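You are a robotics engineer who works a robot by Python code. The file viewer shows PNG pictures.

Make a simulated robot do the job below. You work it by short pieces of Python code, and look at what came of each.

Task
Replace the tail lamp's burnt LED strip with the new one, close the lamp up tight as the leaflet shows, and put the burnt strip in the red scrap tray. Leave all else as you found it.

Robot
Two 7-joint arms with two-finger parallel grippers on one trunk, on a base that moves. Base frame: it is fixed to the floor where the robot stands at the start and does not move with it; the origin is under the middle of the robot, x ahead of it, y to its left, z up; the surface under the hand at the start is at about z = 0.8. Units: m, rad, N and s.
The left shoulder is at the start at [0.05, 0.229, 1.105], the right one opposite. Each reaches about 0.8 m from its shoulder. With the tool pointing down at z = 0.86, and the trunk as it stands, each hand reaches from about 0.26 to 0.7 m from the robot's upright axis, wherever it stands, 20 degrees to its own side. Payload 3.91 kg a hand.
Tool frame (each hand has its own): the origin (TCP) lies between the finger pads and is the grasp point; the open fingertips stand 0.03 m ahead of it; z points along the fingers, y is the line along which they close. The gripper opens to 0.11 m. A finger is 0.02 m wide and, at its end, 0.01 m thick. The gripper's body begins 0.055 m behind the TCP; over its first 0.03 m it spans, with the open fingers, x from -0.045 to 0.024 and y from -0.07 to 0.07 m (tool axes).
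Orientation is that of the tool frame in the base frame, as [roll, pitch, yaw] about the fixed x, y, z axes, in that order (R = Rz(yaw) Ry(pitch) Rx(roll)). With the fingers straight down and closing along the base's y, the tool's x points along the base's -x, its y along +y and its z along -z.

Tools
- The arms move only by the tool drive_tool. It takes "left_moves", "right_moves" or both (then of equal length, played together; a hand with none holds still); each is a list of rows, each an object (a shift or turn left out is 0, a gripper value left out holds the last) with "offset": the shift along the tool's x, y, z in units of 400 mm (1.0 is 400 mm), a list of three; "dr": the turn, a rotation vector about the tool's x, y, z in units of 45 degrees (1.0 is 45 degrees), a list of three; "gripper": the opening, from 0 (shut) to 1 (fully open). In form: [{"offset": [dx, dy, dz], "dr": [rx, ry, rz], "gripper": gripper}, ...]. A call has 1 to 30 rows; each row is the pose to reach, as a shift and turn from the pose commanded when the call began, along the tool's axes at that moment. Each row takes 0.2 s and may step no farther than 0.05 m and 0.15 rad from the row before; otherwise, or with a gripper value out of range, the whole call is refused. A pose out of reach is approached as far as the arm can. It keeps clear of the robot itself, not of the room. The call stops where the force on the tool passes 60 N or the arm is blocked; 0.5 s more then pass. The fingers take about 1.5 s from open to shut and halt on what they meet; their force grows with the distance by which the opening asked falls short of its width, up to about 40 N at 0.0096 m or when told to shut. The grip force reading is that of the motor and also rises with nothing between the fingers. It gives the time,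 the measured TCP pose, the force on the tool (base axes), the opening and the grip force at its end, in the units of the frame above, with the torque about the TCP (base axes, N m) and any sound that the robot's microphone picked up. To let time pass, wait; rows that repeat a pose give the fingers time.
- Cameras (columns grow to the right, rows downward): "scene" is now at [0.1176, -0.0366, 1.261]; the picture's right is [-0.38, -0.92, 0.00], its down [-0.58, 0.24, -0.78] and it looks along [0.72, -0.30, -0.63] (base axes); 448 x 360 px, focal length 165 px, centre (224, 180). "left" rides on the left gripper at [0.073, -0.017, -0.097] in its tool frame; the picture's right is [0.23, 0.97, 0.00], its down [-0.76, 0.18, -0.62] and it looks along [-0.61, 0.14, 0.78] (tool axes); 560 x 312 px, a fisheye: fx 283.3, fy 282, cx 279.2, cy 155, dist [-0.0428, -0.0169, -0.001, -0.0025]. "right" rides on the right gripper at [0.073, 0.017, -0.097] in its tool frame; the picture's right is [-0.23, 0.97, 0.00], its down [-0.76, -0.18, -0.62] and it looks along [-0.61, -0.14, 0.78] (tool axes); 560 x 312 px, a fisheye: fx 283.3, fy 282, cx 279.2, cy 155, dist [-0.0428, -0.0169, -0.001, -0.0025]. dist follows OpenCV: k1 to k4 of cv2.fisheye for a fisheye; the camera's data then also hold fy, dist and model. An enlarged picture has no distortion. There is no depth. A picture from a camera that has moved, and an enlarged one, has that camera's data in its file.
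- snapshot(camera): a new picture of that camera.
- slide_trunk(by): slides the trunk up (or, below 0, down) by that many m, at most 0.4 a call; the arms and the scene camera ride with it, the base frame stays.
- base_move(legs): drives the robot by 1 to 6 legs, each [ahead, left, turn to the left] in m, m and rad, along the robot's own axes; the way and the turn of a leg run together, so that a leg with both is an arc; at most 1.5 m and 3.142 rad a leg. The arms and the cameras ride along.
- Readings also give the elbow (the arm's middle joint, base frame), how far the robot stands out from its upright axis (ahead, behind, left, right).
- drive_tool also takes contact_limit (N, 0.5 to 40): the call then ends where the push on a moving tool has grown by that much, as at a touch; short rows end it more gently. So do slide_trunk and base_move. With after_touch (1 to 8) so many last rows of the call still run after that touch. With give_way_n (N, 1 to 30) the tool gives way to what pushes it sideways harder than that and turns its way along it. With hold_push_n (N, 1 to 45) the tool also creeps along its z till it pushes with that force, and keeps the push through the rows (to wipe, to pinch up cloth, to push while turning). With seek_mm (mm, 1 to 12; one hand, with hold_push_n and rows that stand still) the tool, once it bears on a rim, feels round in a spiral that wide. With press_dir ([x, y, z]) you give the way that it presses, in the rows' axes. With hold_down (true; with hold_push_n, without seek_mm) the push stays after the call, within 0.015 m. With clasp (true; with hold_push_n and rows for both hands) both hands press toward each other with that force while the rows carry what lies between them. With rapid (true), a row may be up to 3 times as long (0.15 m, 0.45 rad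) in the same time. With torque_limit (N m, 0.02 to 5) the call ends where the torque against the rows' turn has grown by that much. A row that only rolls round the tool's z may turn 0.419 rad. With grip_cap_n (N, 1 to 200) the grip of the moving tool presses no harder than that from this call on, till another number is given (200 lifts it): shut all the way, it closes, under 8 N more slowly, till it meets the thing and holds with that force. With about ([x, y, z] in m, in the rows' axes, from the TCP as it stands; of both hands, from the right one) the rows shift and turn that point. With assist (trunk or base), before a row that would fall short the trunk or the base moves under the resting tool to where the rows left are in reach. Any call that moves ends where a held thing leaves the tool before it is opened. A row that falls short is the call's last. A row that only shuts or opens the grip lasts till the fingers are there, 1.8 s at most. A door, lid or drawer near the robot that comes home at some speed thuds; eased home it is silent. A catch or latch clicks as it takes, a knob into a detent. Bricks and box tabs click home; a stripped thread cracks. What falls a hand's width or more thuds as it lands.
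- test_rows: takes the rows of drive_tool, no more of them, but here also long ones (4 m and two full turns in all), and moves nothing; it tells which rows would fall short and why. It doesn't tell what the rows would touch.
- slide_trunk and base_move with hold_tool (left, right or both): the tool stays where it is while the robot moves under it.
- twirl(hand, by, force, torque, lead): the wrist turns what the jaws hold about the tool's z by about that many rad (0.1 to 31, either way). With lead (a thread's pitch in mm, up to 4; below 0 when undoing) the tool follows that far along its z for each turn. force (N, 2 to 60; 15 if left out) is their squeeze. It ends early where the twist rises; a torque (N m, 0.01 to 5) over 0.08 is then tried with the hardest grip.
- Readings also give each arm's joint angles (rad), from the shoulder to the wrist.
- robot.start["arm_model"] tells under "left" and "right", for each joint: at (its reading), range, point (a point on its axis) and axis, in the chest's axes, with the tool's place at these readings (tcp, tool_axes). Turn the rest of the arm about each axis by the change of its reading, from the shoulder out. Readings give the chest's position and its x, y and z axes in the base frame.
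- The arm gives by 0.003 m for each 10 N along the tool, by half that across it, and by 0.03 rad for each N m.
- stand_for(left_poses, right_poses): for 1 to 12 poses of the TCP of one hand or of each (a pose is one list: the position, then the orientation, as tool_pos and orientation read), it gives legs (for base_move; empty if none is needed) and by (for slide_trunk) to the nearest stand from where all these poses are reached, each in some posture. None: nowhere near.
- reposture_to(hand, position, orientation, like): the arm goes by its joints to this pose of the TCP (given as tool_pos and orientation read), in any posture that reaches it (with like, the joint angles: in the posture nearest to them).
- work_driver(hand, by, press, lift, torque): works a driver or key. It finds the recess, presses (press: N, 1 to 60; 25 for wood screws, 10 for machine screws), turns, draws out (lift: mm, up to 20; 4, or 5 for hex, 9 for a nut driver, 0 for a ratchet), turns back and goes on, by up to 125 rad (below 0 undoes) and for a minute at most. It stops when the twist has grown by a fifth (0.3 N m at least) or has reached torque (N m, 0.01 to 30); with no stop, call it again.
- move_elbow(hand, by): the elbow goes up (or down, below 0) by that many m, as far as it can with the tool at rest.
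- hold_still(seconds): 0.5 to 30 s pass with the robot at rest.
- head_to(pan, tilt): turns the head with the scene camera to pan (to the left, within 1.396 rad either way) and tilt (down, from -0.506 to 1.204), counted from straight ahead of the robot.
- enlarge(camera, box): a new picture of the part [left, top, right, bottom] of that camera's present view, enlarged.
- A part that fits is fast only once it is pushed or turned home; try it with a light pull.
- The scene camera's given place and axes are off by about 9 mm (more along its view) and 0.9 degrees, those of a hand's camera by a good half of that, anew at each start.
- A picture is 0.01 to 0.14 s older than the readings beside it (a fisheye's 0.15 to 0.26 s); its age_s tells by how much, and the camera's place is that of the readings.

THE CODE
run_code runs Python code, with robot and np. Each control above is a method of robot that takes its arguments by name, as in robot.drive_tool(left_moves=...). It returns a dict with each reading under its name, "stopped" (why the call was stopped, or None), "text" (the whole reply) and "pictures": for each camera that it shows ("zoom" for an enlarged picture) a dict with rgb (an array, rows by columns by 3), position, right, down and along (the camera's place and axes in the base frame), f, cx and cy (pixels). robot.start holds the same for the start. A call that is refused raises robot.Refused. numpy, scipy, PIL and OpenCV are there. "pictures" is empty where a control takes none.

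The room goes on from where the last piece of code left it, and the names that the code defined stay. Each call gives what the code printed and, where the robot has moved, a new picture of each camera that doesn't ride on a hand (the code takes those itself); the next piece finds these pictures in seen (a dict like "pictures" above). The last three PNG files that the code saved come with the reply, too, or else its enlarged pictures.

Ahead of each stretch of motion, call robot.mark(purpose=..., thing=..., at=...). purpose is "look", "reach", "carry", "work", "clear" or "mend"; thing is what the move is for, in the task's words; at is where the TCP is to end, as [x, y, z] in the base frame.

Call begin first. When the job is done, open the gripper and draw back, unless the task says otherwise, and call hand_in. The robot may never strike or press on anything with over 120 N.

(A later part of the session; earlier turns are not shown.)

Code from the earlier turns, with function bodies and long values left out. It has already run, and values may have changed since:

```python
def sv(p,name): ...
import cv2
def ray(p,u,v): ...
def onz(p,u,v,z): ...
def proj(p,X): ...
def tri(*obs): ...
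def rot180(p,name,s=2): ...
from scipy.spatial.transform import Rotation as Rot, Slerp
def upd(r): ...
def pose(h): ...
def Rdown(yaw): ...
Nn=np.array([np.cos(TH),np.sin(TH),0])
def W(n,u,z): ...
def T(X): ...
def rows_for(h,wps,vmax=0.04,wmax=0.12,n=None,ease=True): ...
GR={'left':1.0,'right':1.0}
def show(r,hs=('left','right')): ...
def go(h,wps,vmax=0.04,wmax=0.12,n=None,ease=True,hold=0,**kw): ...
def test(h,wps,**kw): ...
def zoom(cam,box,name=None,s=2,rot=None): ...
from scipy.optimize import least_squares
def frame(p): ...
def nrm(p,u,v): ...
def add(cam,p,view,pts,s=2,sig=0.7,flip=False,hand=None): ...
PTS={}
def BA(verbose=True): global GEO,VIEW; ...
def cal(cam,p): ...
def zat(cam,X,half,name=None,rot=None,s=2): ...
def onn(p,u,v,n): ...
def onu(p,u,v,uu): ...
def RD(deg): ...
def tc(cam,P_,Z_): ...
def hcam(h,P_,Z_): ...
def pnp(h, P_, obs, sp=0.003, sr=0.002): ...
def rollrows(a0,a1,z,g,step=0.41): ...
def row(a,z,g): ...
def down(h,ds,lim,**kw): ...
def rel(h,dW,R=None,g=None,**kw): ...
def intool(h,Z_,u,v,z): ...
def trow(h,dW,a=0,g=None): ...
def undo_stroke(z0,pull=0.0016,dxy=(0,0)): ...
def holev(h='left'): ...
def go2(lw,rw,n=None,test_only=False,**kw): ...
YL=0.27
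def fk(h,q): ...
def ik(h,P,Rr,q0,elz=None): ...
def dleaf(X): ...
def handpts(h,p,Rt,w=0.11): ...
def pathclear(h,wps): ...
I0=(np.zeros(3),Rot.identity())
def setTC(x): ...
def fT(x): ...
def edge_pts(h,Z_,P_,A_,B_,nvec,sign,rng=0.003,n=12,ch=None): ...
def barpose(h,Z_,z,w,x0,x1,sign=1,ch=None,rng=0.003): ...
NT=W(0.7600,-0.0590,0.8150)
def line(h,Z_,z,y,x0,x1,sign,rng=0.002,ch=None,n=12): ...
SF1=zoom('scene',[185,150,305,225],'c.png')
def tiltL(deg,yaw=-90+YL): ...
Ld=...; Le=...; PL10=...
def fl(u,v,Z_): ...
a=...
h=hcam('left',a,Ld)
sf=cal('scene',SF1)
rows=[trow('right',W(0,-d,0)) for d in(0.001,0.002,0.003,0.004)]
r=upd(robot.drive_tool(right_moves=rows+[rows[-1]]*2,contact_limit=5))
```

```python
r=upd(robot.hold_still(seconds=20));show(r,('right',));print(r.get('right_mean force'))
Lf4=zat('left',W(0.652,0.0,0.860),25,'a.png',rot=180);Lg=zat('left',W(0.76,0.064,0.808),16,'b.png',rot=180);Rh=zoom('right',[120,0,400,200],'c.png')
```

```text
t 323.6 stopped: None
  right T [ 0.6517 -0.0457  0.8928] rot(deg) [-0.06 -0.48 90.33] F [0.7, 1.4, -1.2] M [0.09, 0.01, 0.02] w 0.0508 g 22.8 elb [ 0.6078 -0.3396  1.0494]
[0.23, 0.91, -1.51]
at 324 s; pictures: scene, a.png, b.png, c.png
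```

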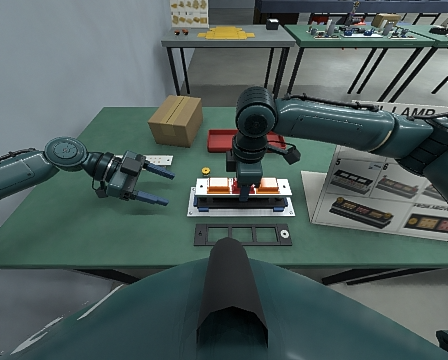

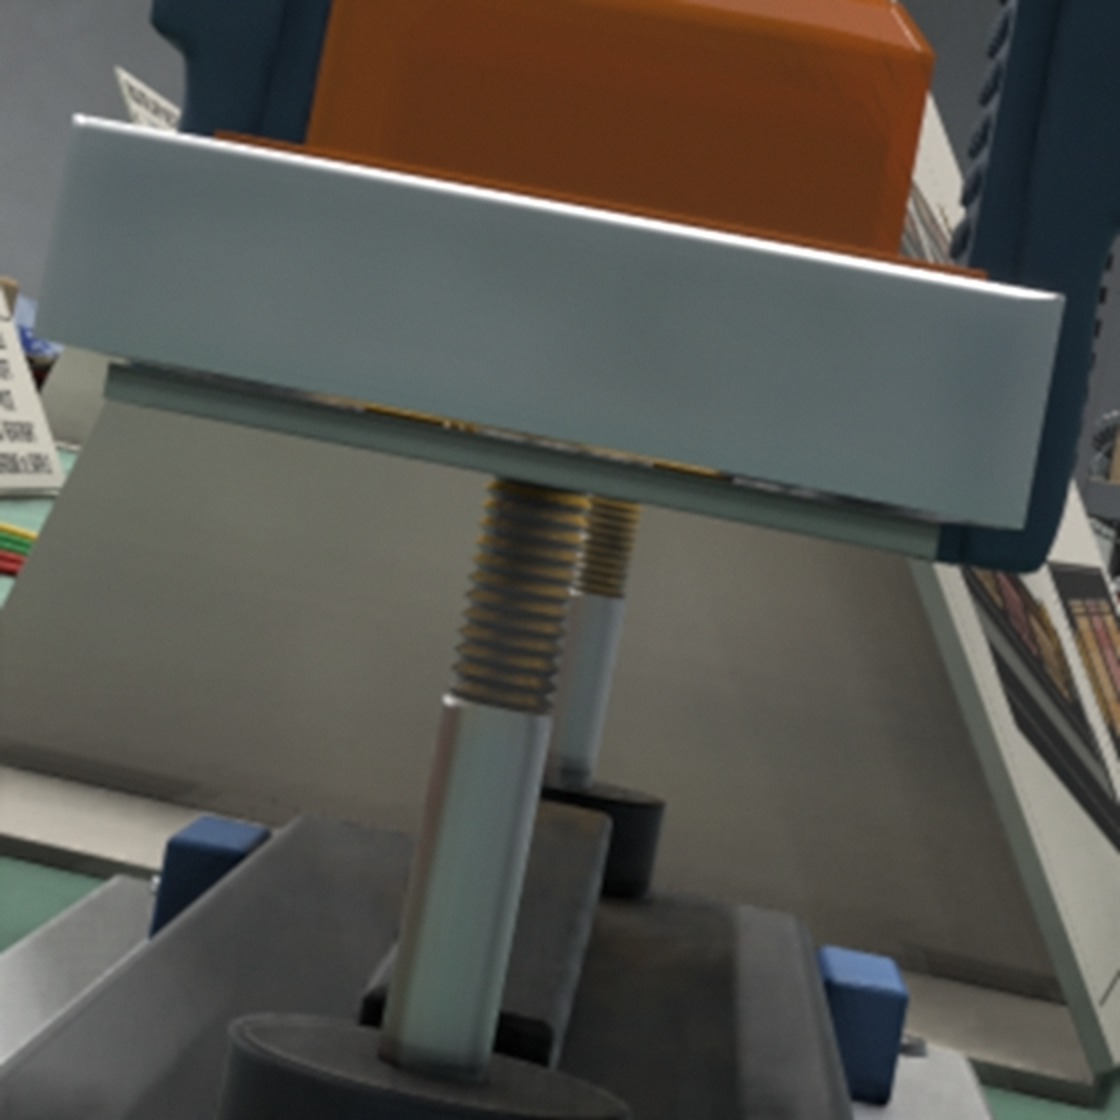

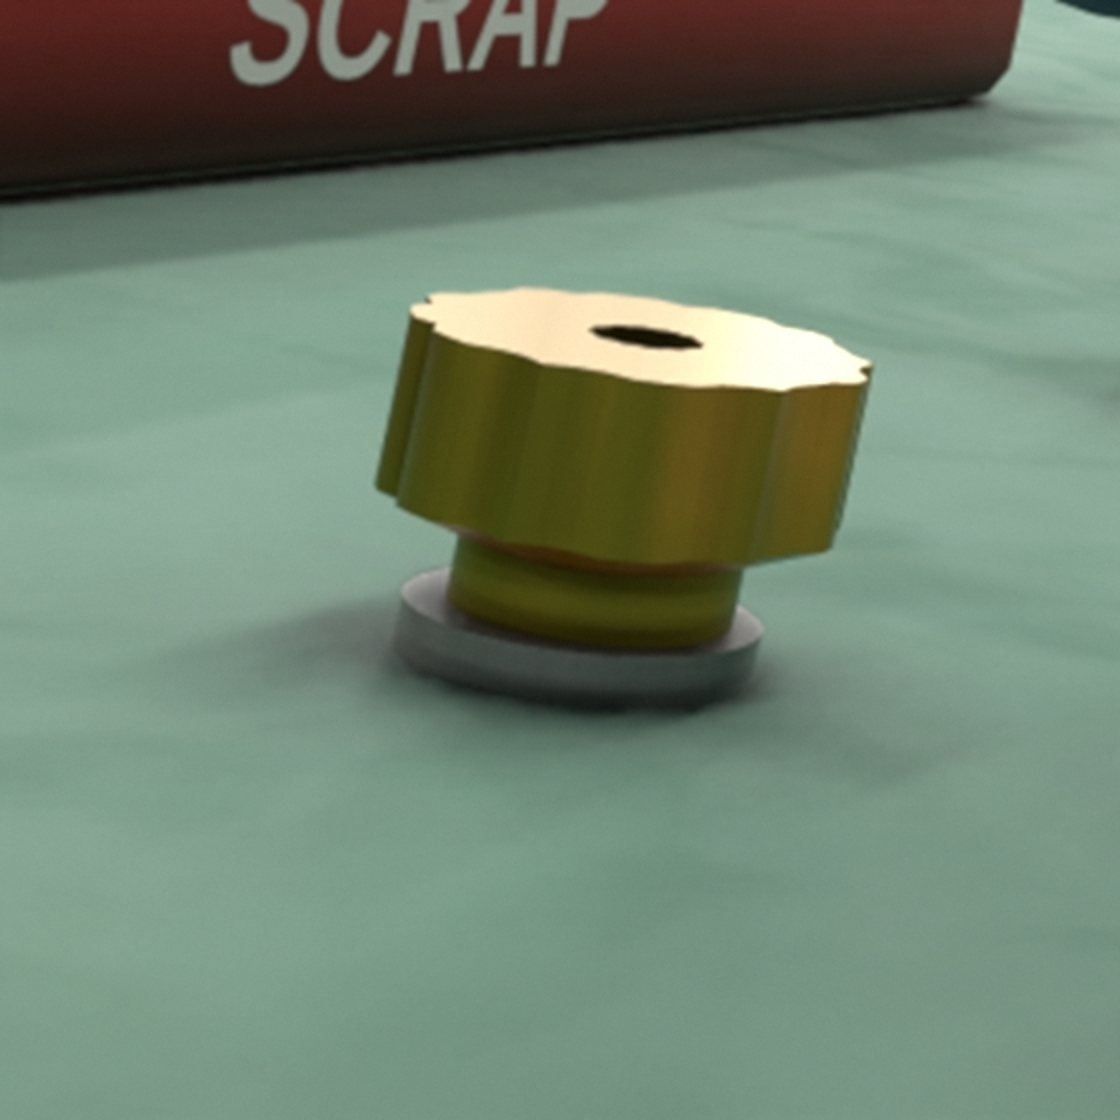

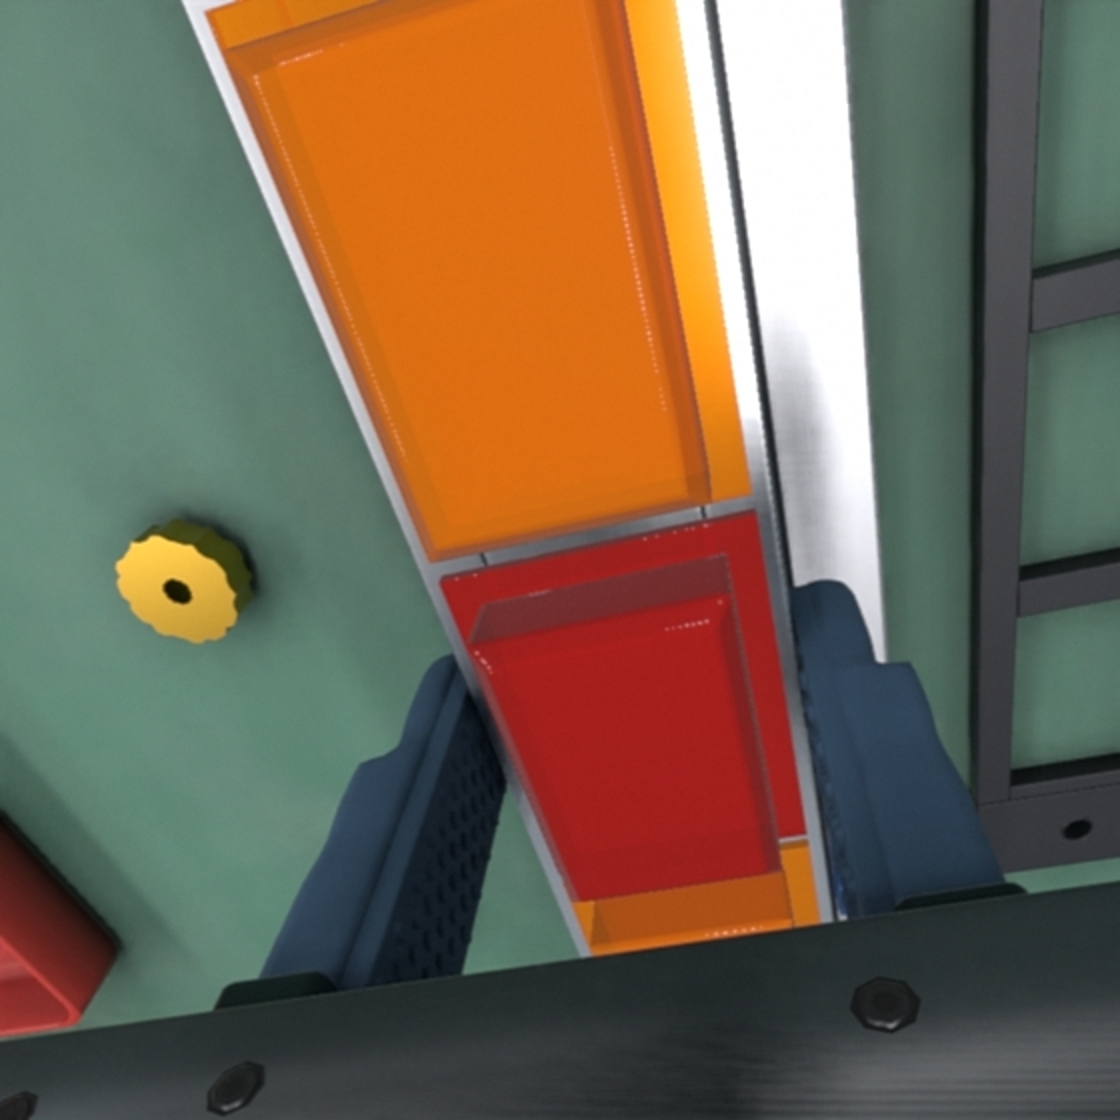

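```python
r=upd(robot.hold_still(seconds=25));show(r,('right',));print(r.get('right_mean force'))
Lf5=zat('left',W(0.652,0.0,0.860),25,'a.png',rot=180);Le2=zoom('left',[170,90,350,230],'b.png',rot=180)
```

```text
t 348.6 stopped: None
  right T [ 0.6518 -0.046   0.8934] rot(deg) [-0.15 -0.45 90.39] F [-0.8, 0.1, -2.1] M [-0.01, -0.02, 0.01] w 0.0508 g 23.3 elb [ 0.6089 -0.3423  1.0523]
[-0.03, 0.34, -1.32]
at 349 s; pictures: scene, a.png, b.png
```

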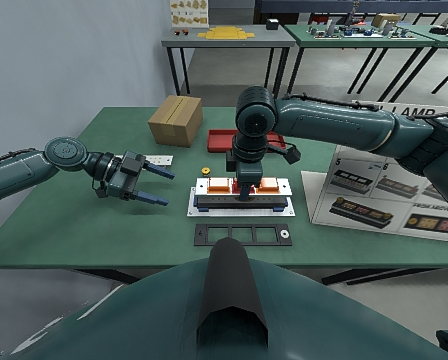

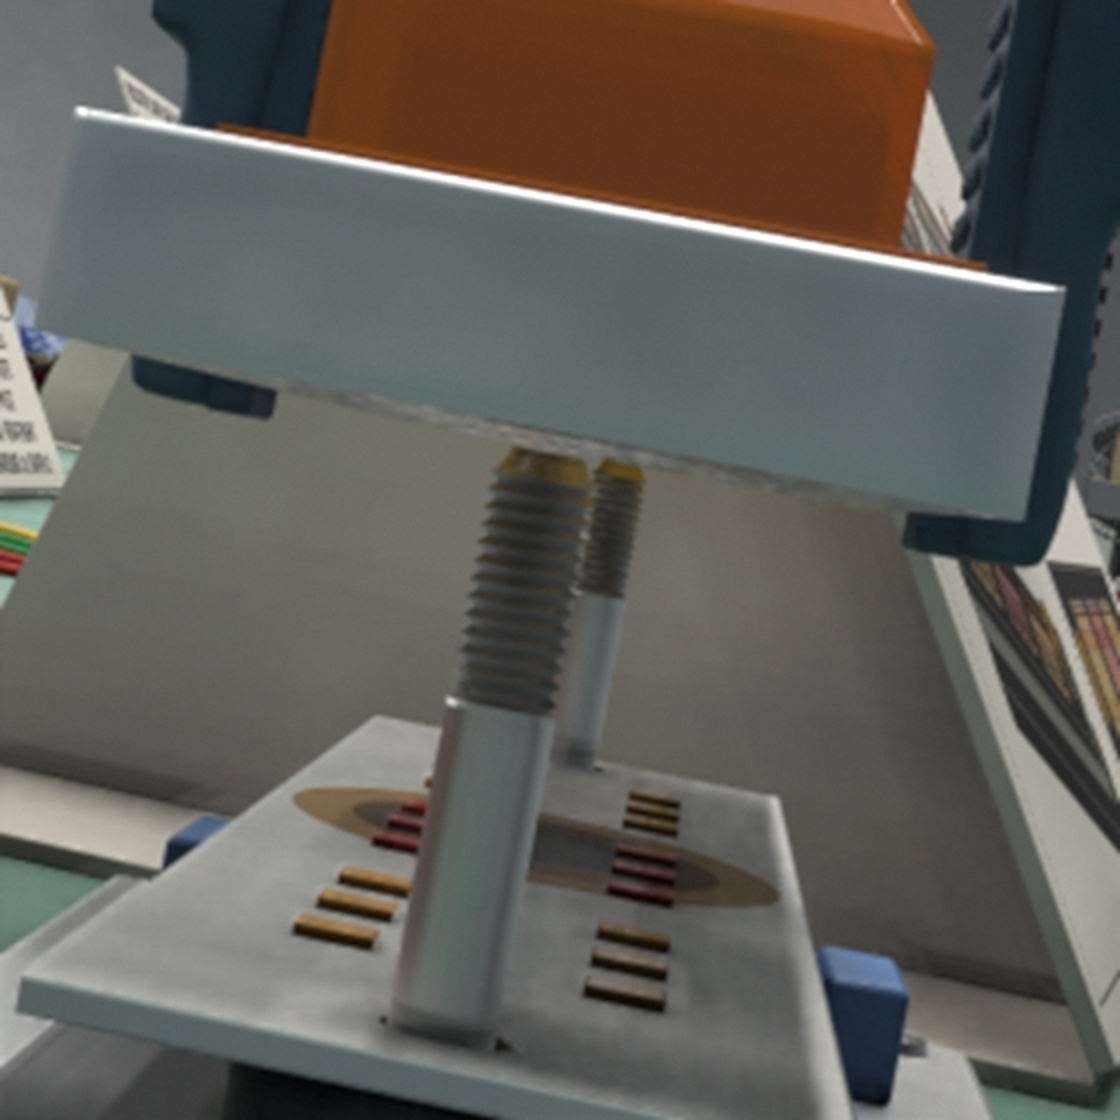

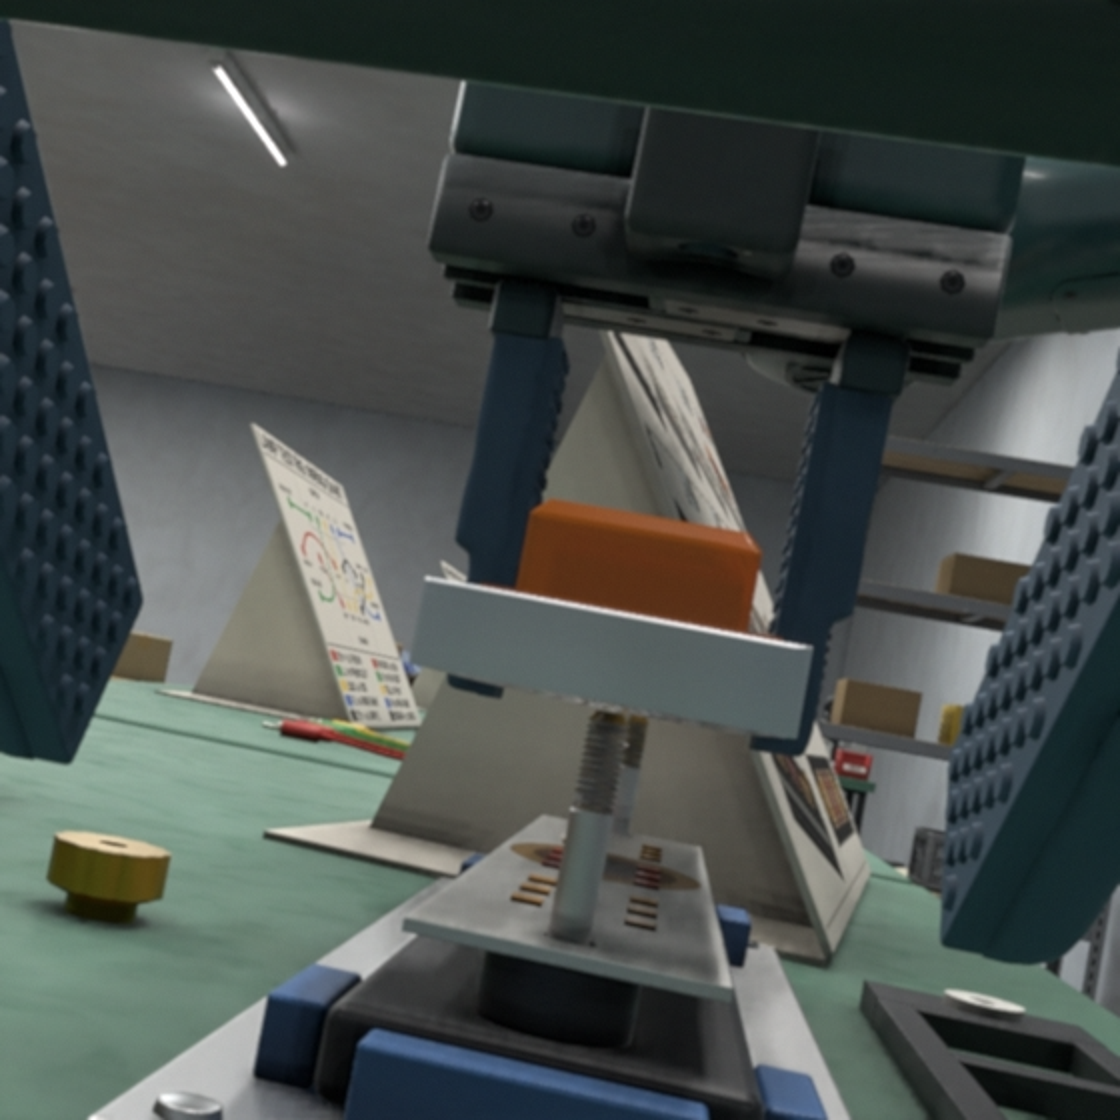

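```python
p,q=pose('right');PF2=(p,q)
rw=[(p+W(0,0,0.022),None,None),(p+W(-0.035,-0.005,0.04),None,None),(W(0.572,-0.10,0.945),None,None),(W(0.562,-0.27,0.95),None,None)]
lw=[(W(0.654,0.165,0.925),tiltL(10),0.062/0.11),(W(0.653,0.10,0.925),RD(-90+YL),None),(W(0.6527,-0.0447,0.905),None,0.058/0.11)]
n=20
A_=rows_for('left',lw,n=n);B_=rows_for('right',rw,n=n)
def absr(h,rw_):
    p0,r0=pose(h);return p0+r0.apply(np.array(rw_['offset'])*0.4),r0*Rot.from_rotvec(np.array(rw_['dr'])*np.pi/4)
dl=[];dh=[]
for ra,rb in zip(A_,B_):
    pl,ql=absr('left',ra);pr,qr=absr('right',rb)
    ref=[pr+qr.apply([x,y,z_]) for x in np.linspace(-0.122,0.122,9) for y in(-0.026,0.026) for z_ in(0.029,0.0)]
    R_=ref+handpts('right',pr,qr,0.051);L_=handpts('left',pl,ql,0.06)
    dl.append(min(dleaf(x) for x in R_));dh.append(min(np.linalg.norm(x-y) for x in R_ for y in L_))
print(np.round(dl,3),np.round(dh,3))
t_=robot.test_rows(left_moves=A_,right_moves=B_)['text'];print(t_)
if t_.startswith('every row') and min(dl)>0.02 and min(dh)>0.04:
    robot.mark(purpose='reach',thing='burnt LED strip',at=list(W(0.6527,-0.0447,0.857)))
    r=go2(lw,rw,n=n)
    PL11=pose('left');Lh=zoom('left',[160,0,440,200],'a.png');Sh=zoom('scene',[185,150,345,255],'c.png');Ri=zoom('right',[120,0,400,200],'b.png')
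```

```text
[0.071 0.072 0.073 0.074 0.07  0.058 0.049 0.046 0.047 0.045 0.044 0.043
 0.042 0.041 0.04  0.039 0.038 0.037 0.037 0.037] [0.065 0.066 0.068 0.072 0.079 0.09  0.102 0.116 0.131 0.149 0.162 0.148
 0.135 0.125 0.116 0.105 0.094 0.085 0.08  0.078]
every row is in reach
t 353.2 stopped: None
  left T [ 0.6531 -0.0451  0.9051] rot(deg) [  0.14   0.27 -89.87] F [-0.2, 0.0, -0.1] M [-0.01, 0.03, 0.0] w 0.0584 g 0.0 elb [0.6306 0.2522 1.0469]
  right T [ 0.5632 -0.2693  0.9497] rot(deg) [-0.15 -0.45 90.39] F [0.9, 0.0, -1.5] M [-0.03, 0.0, 0.01] w 0.0508 g 23.3 elb [ 0.4099 -0.5272  1.0932]
   ["left joints allow a turn about the tool's z of: [2.967, -2.967]", "right joints allow a turn about the tool's z of: [3.491, -2.443]"]
at 353 s; pictures: scene, a.png, c.png, b.png
```

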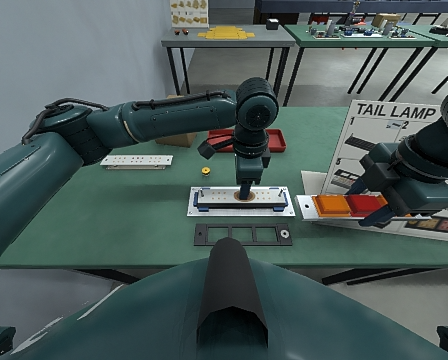

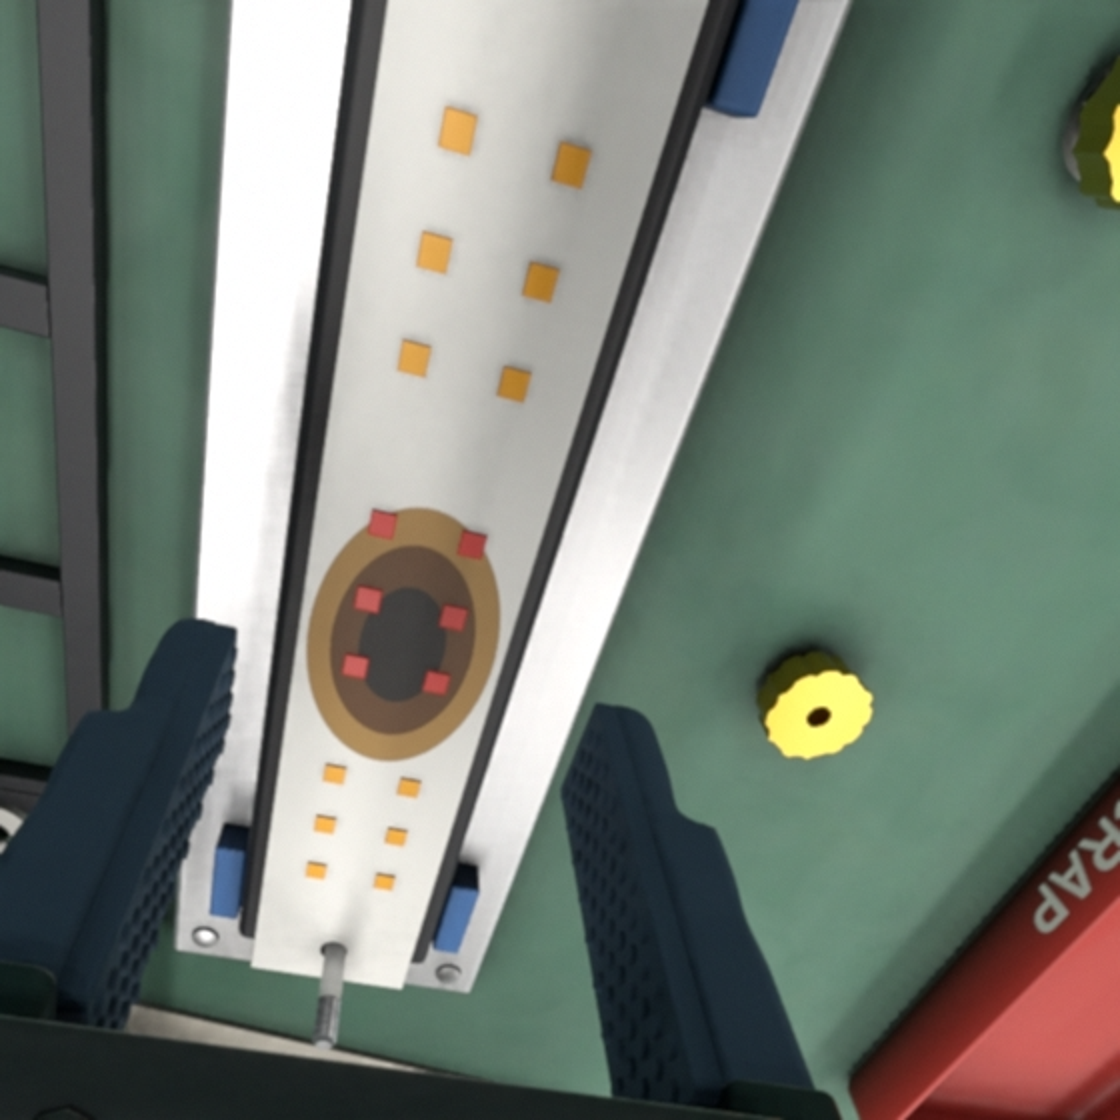

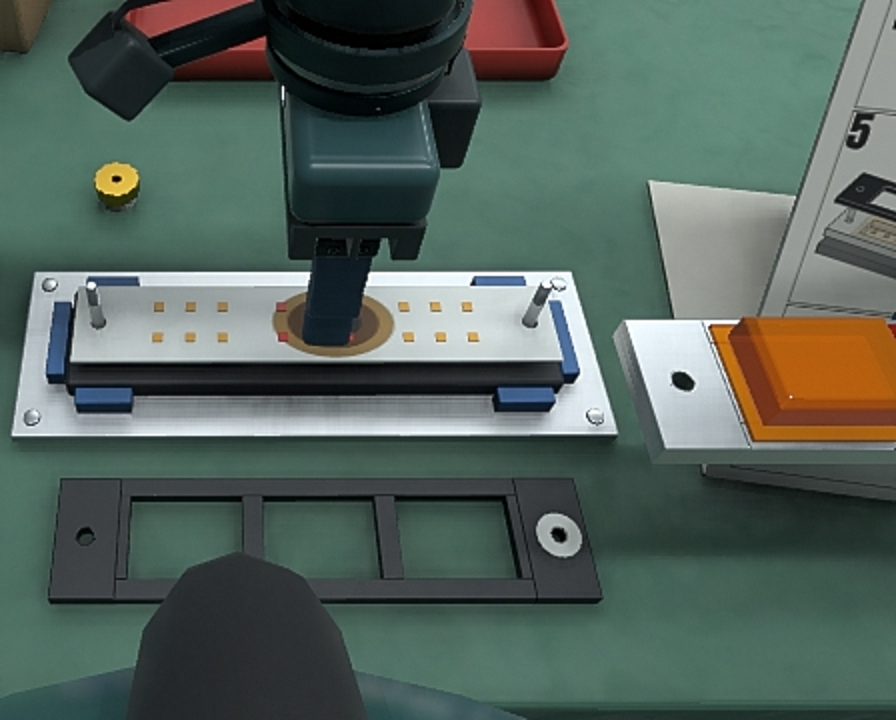

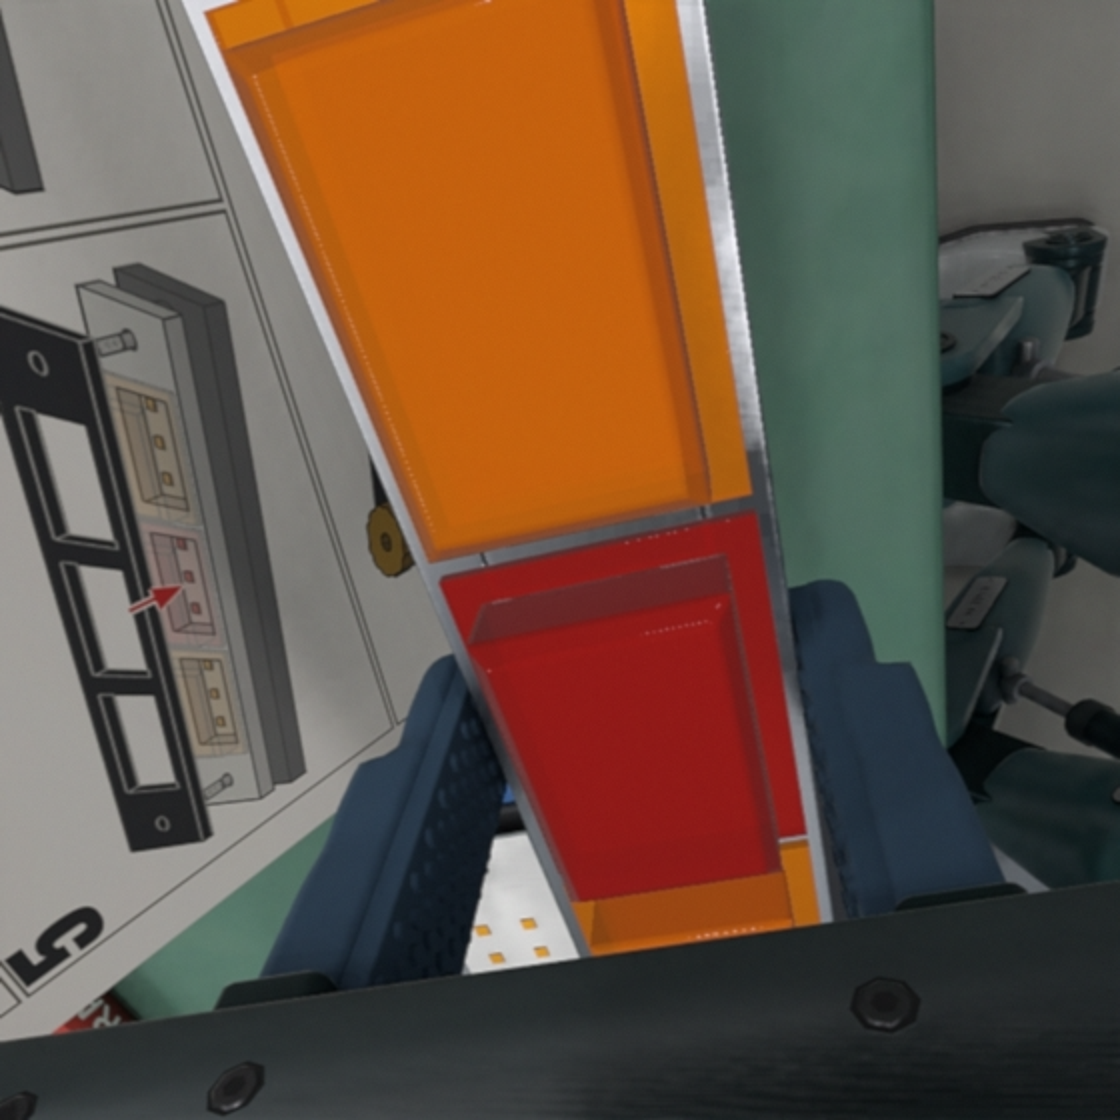

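```python
def leds(Z_,amin=15):
    im=np.asarray(Z_['rgb']).astype(float);R,G,B=im[...,0],im[...,1],im[...,2]
    m=(((R-B)>95)&(R>150)&(G<200))|(((R-G)>75)&(R>130))
    n,lab,st,ce=cv2.connectedComponentsWithStats(m.astype(np.uint8))
    return np.array([ce[i]+0.5 for i in range(1,n) if amin<st[i,4]<1500 and st[i,0]>0 and st[i,1]>0 and st[i,0]+st[i,2]<im.shape[1] and st[i,1]+st[i,3]<im.shape[0] and st[i,4]>0.5*st[i,2]*st[i,3]])
D=leds(Lh);zt=0.9051-0.834
Pt=np.array([intool('left',Lh,2*u,2*v,zt) for u,v in D]);print(Pt[np.argsort(Pt[:,0])])
print('holeR',intool('left',Lh,334,949,zt+0.0006),'corners',intool('left',Lh,251,966,zt+.0006),intool('left',Lh,403,989,zt+.0006))
print('tipR',intool('left',Lh,324,1040,0.9051-0.8654))
Li=zoom('left',[200,0,380,40],'a.png');Sj=zat('scene',W(0.652,0.064,0.85),15,'b.png');Sk=zat('scene',W(0.652,-0.152,0.85),15,'c.png')
```

```text
[[-0.0794  0.0084  0.0711]
 [-0.0793 -0.0098  0.0711]
 [-0.0633  0.0083  0.0711]
 [-0.0632 -0.0098  0.0711]
 [-0.0471 -0.0099  0.0711]
 [-0.047   0.0082  0.0711]
 [-0.017  -0.0099  0.0711]
 [-0.0169  0.0082  0.0711]
 [-0.0008 -0.01    0.0711]
 [-0.0007  0.0082  0.0711]
 [ 0.0153 -0.0099  0.0711]
 [ 0.0153  0.008   0.0711]
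 [ 0.0456 -0.0102  0.0711]
 [ 0.0457  0.008   0.0711]
 [ 0.0616 -0.0102  0.0711]
 [ 0.0617  0.0079  0.0711]
 [ 0.0777 -0.0102  0.0711]
 [ 0.0778  0.0078  0.0711]]
holeR [-0.1089 -0.0006  0.0717] corners [-0.1216 -0.0228  0.0717] [-0.1218  0.0221  0.0717]
tipR [-0.1072 -0.0002  0.0397]
at 353 s; pictures: a.png, b.png, c.png
```

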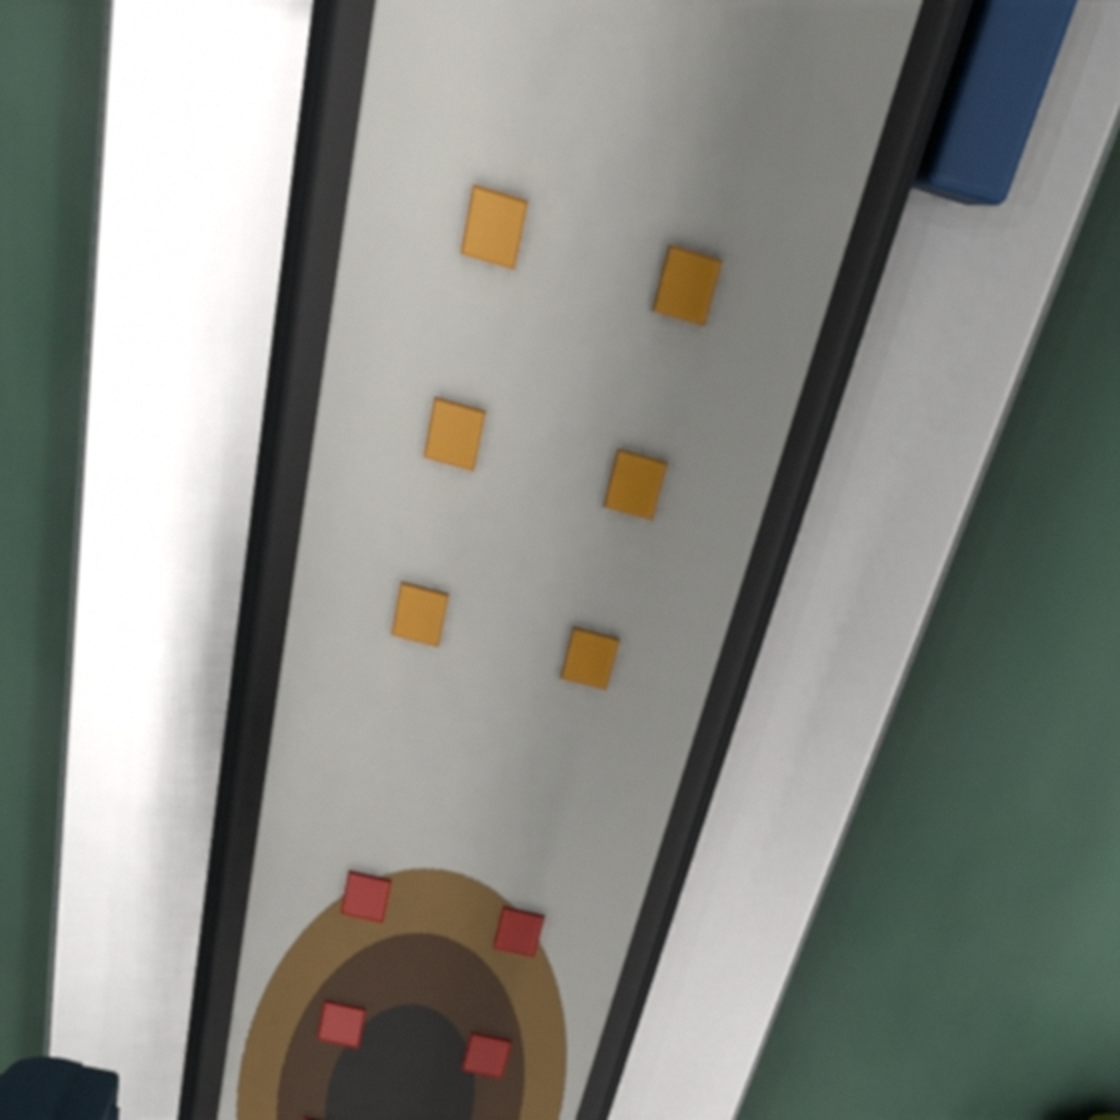

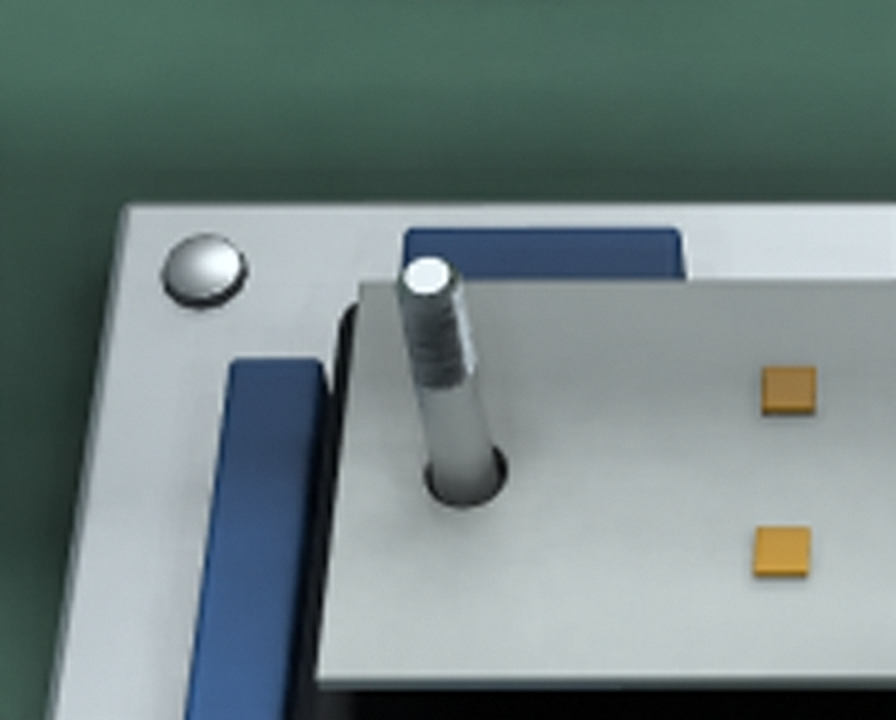

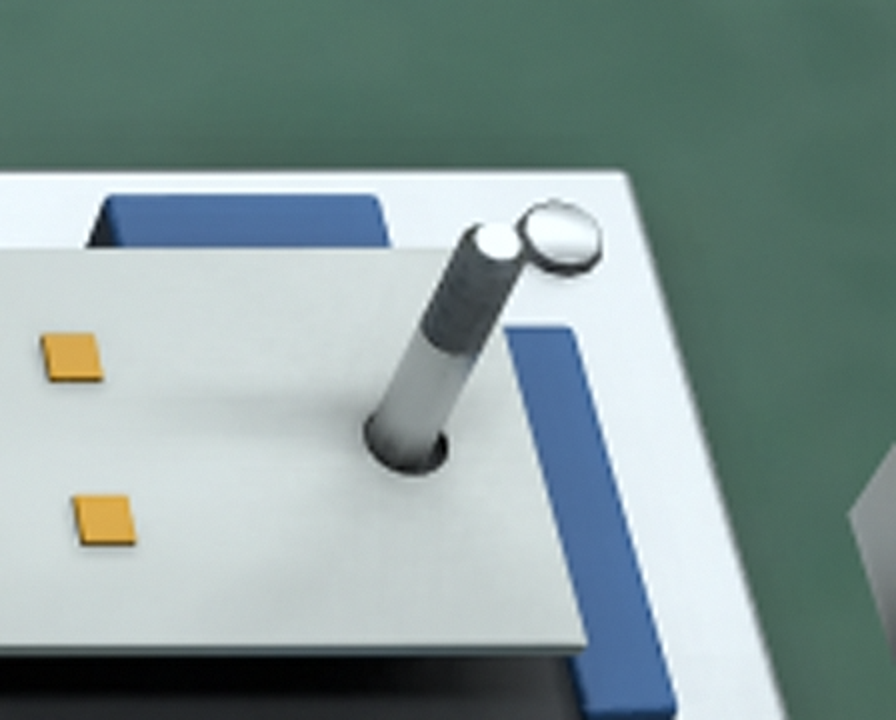

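```python
LED=np.array([[g_+d_,y_,0] for g_ in(-0.062,0,0.062) for d_ in(-0.016,0,0.016) for y_ in(-0.009,0.009)])
def strippose(Z_,z0,c0=(0,0),yaw0=0,h='left',verbose=True):
    D=leds(Z_);c=hcam(h,I0,Z_);Pt=np.array([intool(h,Z_,2*u,2*v,z0) for u,v in D])
    M=Rot.from_euler('z',yaw0).apply(LED)+[c0[0],c0[1],z0];dd=np.linalg.norm(Pt[:,None]-M[None],axis=2);j=dd.argmin(1);ok=dd.min(1)<0.007;D=D[ok];j=j[ok]
    def f(x):
        X=Rot.from_rotvec(x[3:]).apply(LED[j])+x[:3];return np.r_[np.concatenate([proj(c,X_)-d_ for X_,d_ in zip(X,D)])/0.25,x[3]/0.01]
    s=least_squares(f,[c0[0],c0[1],z0,0,0,yaw0],x_scale=1e-3)
    if verbose:print('strip in tool',s.x[:3],'rot deg',np.degrees(s.x[3:]).round(2),'n',len(j),'rms px',round(np.std(s.fun[:-1])*0.25,2))
    return s.x[:3],Rot.from_rotvec(s.x[3:])
c_,r_=strippose(Lh,0.071)
def align(h,c_,r_,want,use_roll=False):
    """world target so that the thing seen at (c_,r_) in the tool comes to 'want' in the tool, square"""
    p,q=pose(h);rv=r_.as_rotvec()
    if not use_roll: rv[0]=0
    q2=q*Rot.from_rotvec(rv);return p+q.apply(c_)-q2.apply(want),q2
# LED tops are 0.0022 above the strip's underside; tips 0.0025 below it
WANT=np.array([0,0,0.03-0.0025-0.0022])
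P_,Q_=align('left',c_,r_,WANT);print(T(P_))
r=go('left',[(P_,Q_,0.054/0.11)],vmax=0.012,contact_limit=4)
PL12=pose('left');Lj=zoom('left',[160,0,440,200],'a.png');c_,r_=strippose(Lj,0.0253)
```

```text
strip in tool [-0.0002 -0.001   0.07  ] rot deg [-0.08 -0.11 -0.19] n 18 rms px 0.13
[ 0.652  -0.0451  0.8604]
t 355.5 stopped: None
  left T [ 0.6507 -0.0451  0.8591] rot(deg) [ -0.03   0.17 -89.82] F [-0.2, 0.1, -0.3] M [0.01, 0.01, 0.02] w 0.0543 g 0.0 elb [0.6253 0.2538 1.0273]
   ["left joints allow a turn about the tool's z of: [2.967, -3.142]"]
strip in tool [0.0002 0.0001 0.0241] rot deg [-0.23  0.19 -0.16] n 12 rms px 0.14
at 356 s; pictures: scene, a.png
```

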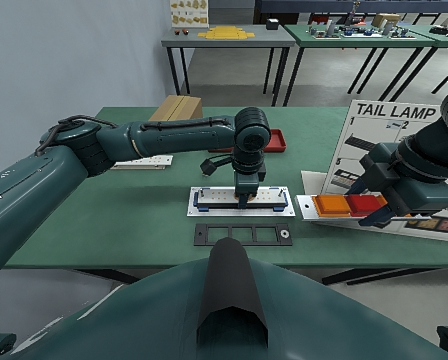

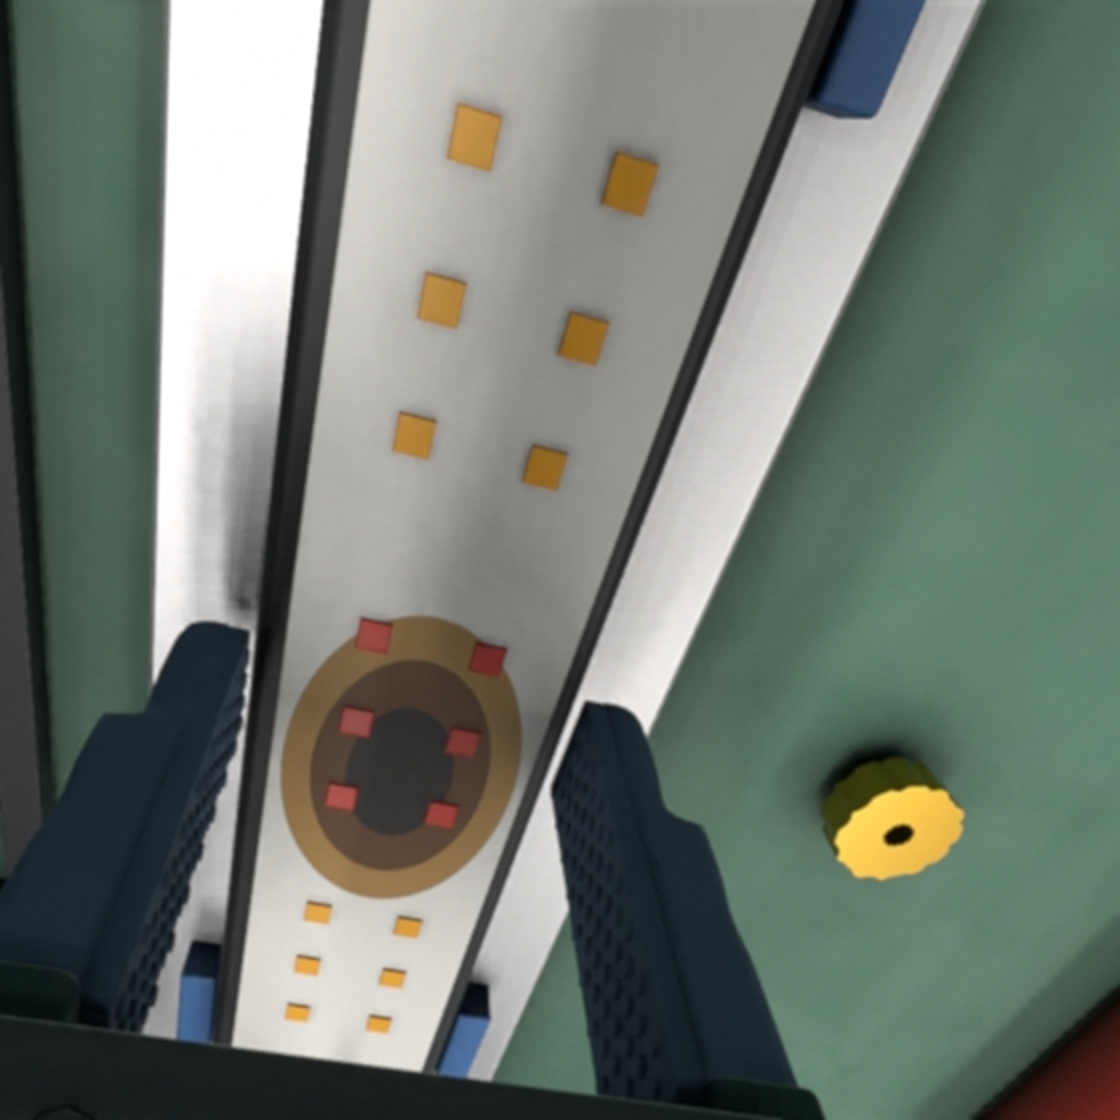

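```python
r=upd(robot.drive_tool(left_moves=[{'gripper':0.0}],grip_cap_n=16));GR['left']=0;show(r,('left',))
PS0=pose('left');LS0=zoom('left',[160,0,440,200]);strippose(LS0,0.0241)
robot.mark(purpose='carry',thing='burnt LED strip',at=list(W(0.652,0.215,0.831)))
r=down('left',[-0.002,-0.005,-0.010,-0.015,-0.02,-0.025,-0.03,-0.035,-0.04,-0.043],2.5)
PS1=pose('left');LS1=zoom('left',[160,0,440,200],'a.png');strippose(LS1,0.0241);SS1=zoom('scene',[185,150,305,225],'c.png')
```

```text
t 356.7 stopped: None
  left T [ 0.6508 -0.0452  0.859 ] rot(deg) [ -0.09   0.28 -89.82] F [-0.5, 0.4, 0.0] M [0.0, 0.01, 0.02] w 0.0435 g 15.2 elb [0.6253 0.2538 1.0273]
   ["left joints allow a turn about the tool's z of: [2.967, -3.142]"]
strip in tool [0.0006 0.0001 0.0232] rot deg [-0.07  0.57 -0.07] n 13 rms px 1.4
t 359.1 stopped: None
  left T [ 0.6512 -0.0457  0.9032] rot(deg) [ -0.03   0.17 -89.82] F [0.2, -0.2, -0.1] M [-0.01, 0.03, -0.03] w 0.0435 g 14.9 elb [0.6294 0.252  1.0472]
   ["left joints allow a turn about the tool's z of: [2.967, -2.967]"]
strip in tool [0.0001 0.     0.024 ] rot deg [-0.13  0.16 -0.17] n 15 rms px 0.13
at 359 s; pictures: scene, a.png, c.png
```

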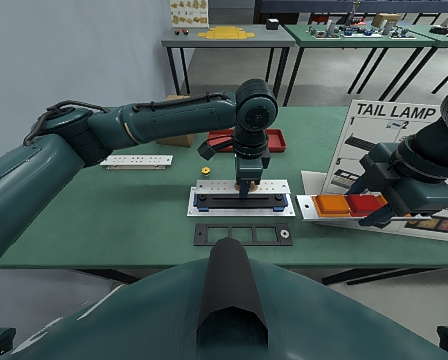

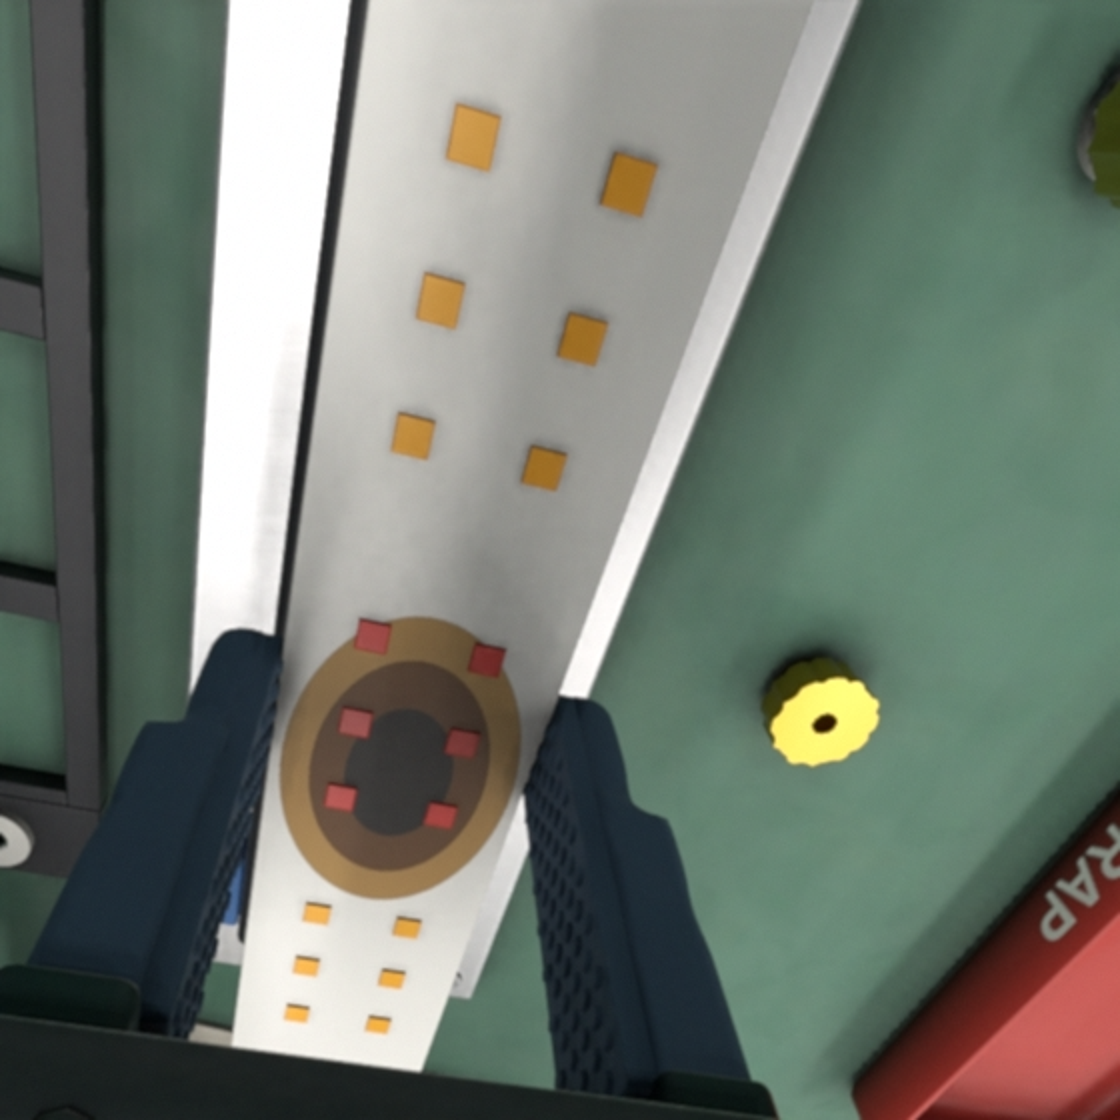

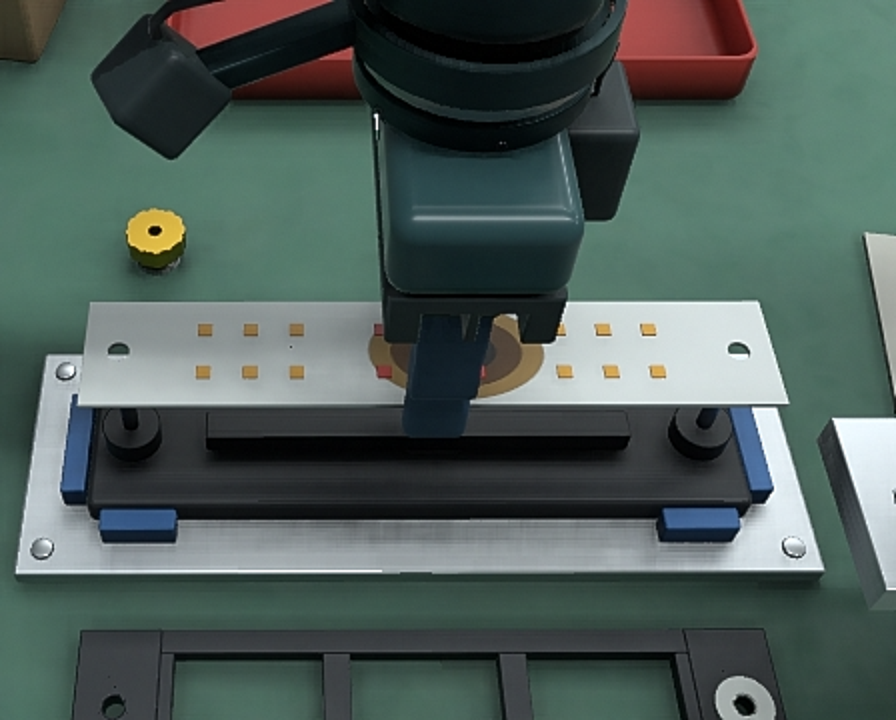

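```python
p,q=pose('left');qt=Rot.from_rotvec(-np.radians(1.6)*Nn)*q
wps=[(W(0.652,0.0,0.908),None,None),(W(0.652,0.195,0.905),None,None),(W(0.652,0.215,0.885),qt,None),(W(0.652,0.215,0.837),None,None)]
r=go('left',wps,vmax=0.032)
r=down('left',[0.002,0.004,0.005,0.006,0.007,0.008,0.009,0.010],1.8)
PS2=pose('left');LS2=zoom('left',[160,0,440,200],'a.png');strippose(LS2,0.0241);zoom('scene',[110,150,230,235],'c.png');
```

```text
t 361.8 stopped: None
  left T [0.6515 0.2162 0.8374] rot(deg) [ -1.62  -0.75 -89.7 ] F [-0.6, -0.2, -1.1] M [0.04, -0.01, -0.01] w 0.0435 g 14.8 elb [0.4983 0.4782 1.0373]
   ["left joints allow a turn about the tool's z of: [2.443, -3.491]"]
t 363.6 stopped: stopped in row 6 (left hand): the force on the tool changed by as much as was asked; the commanded pose now lies on the row's line, as far along as the tool got
  left T [0.6509 0.2131 0.831 ] rot(deg) [ -1.7   -0.87 -89.64] F [0.2, 0.1, 0.0] M [-0.08, 0.02, -0.03] w 0.0435 g 14.9 elb [0.4965 0.4786 1.0331]
   ["left joints allow a turn about the tool's z of: [2.443, -3.491]", "stopped in row 6 (left hand): the force on the tool changed by as much as was asked; the commanded pose now lies on the row's line, as far along as the tool got"]
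strip in tool [0.0001 0.     0.0239] rot deg [ 0.    0.08 -0.14] n 10 rms px 0.1
at 364 s; pictures: scene, a.png, c.png
```

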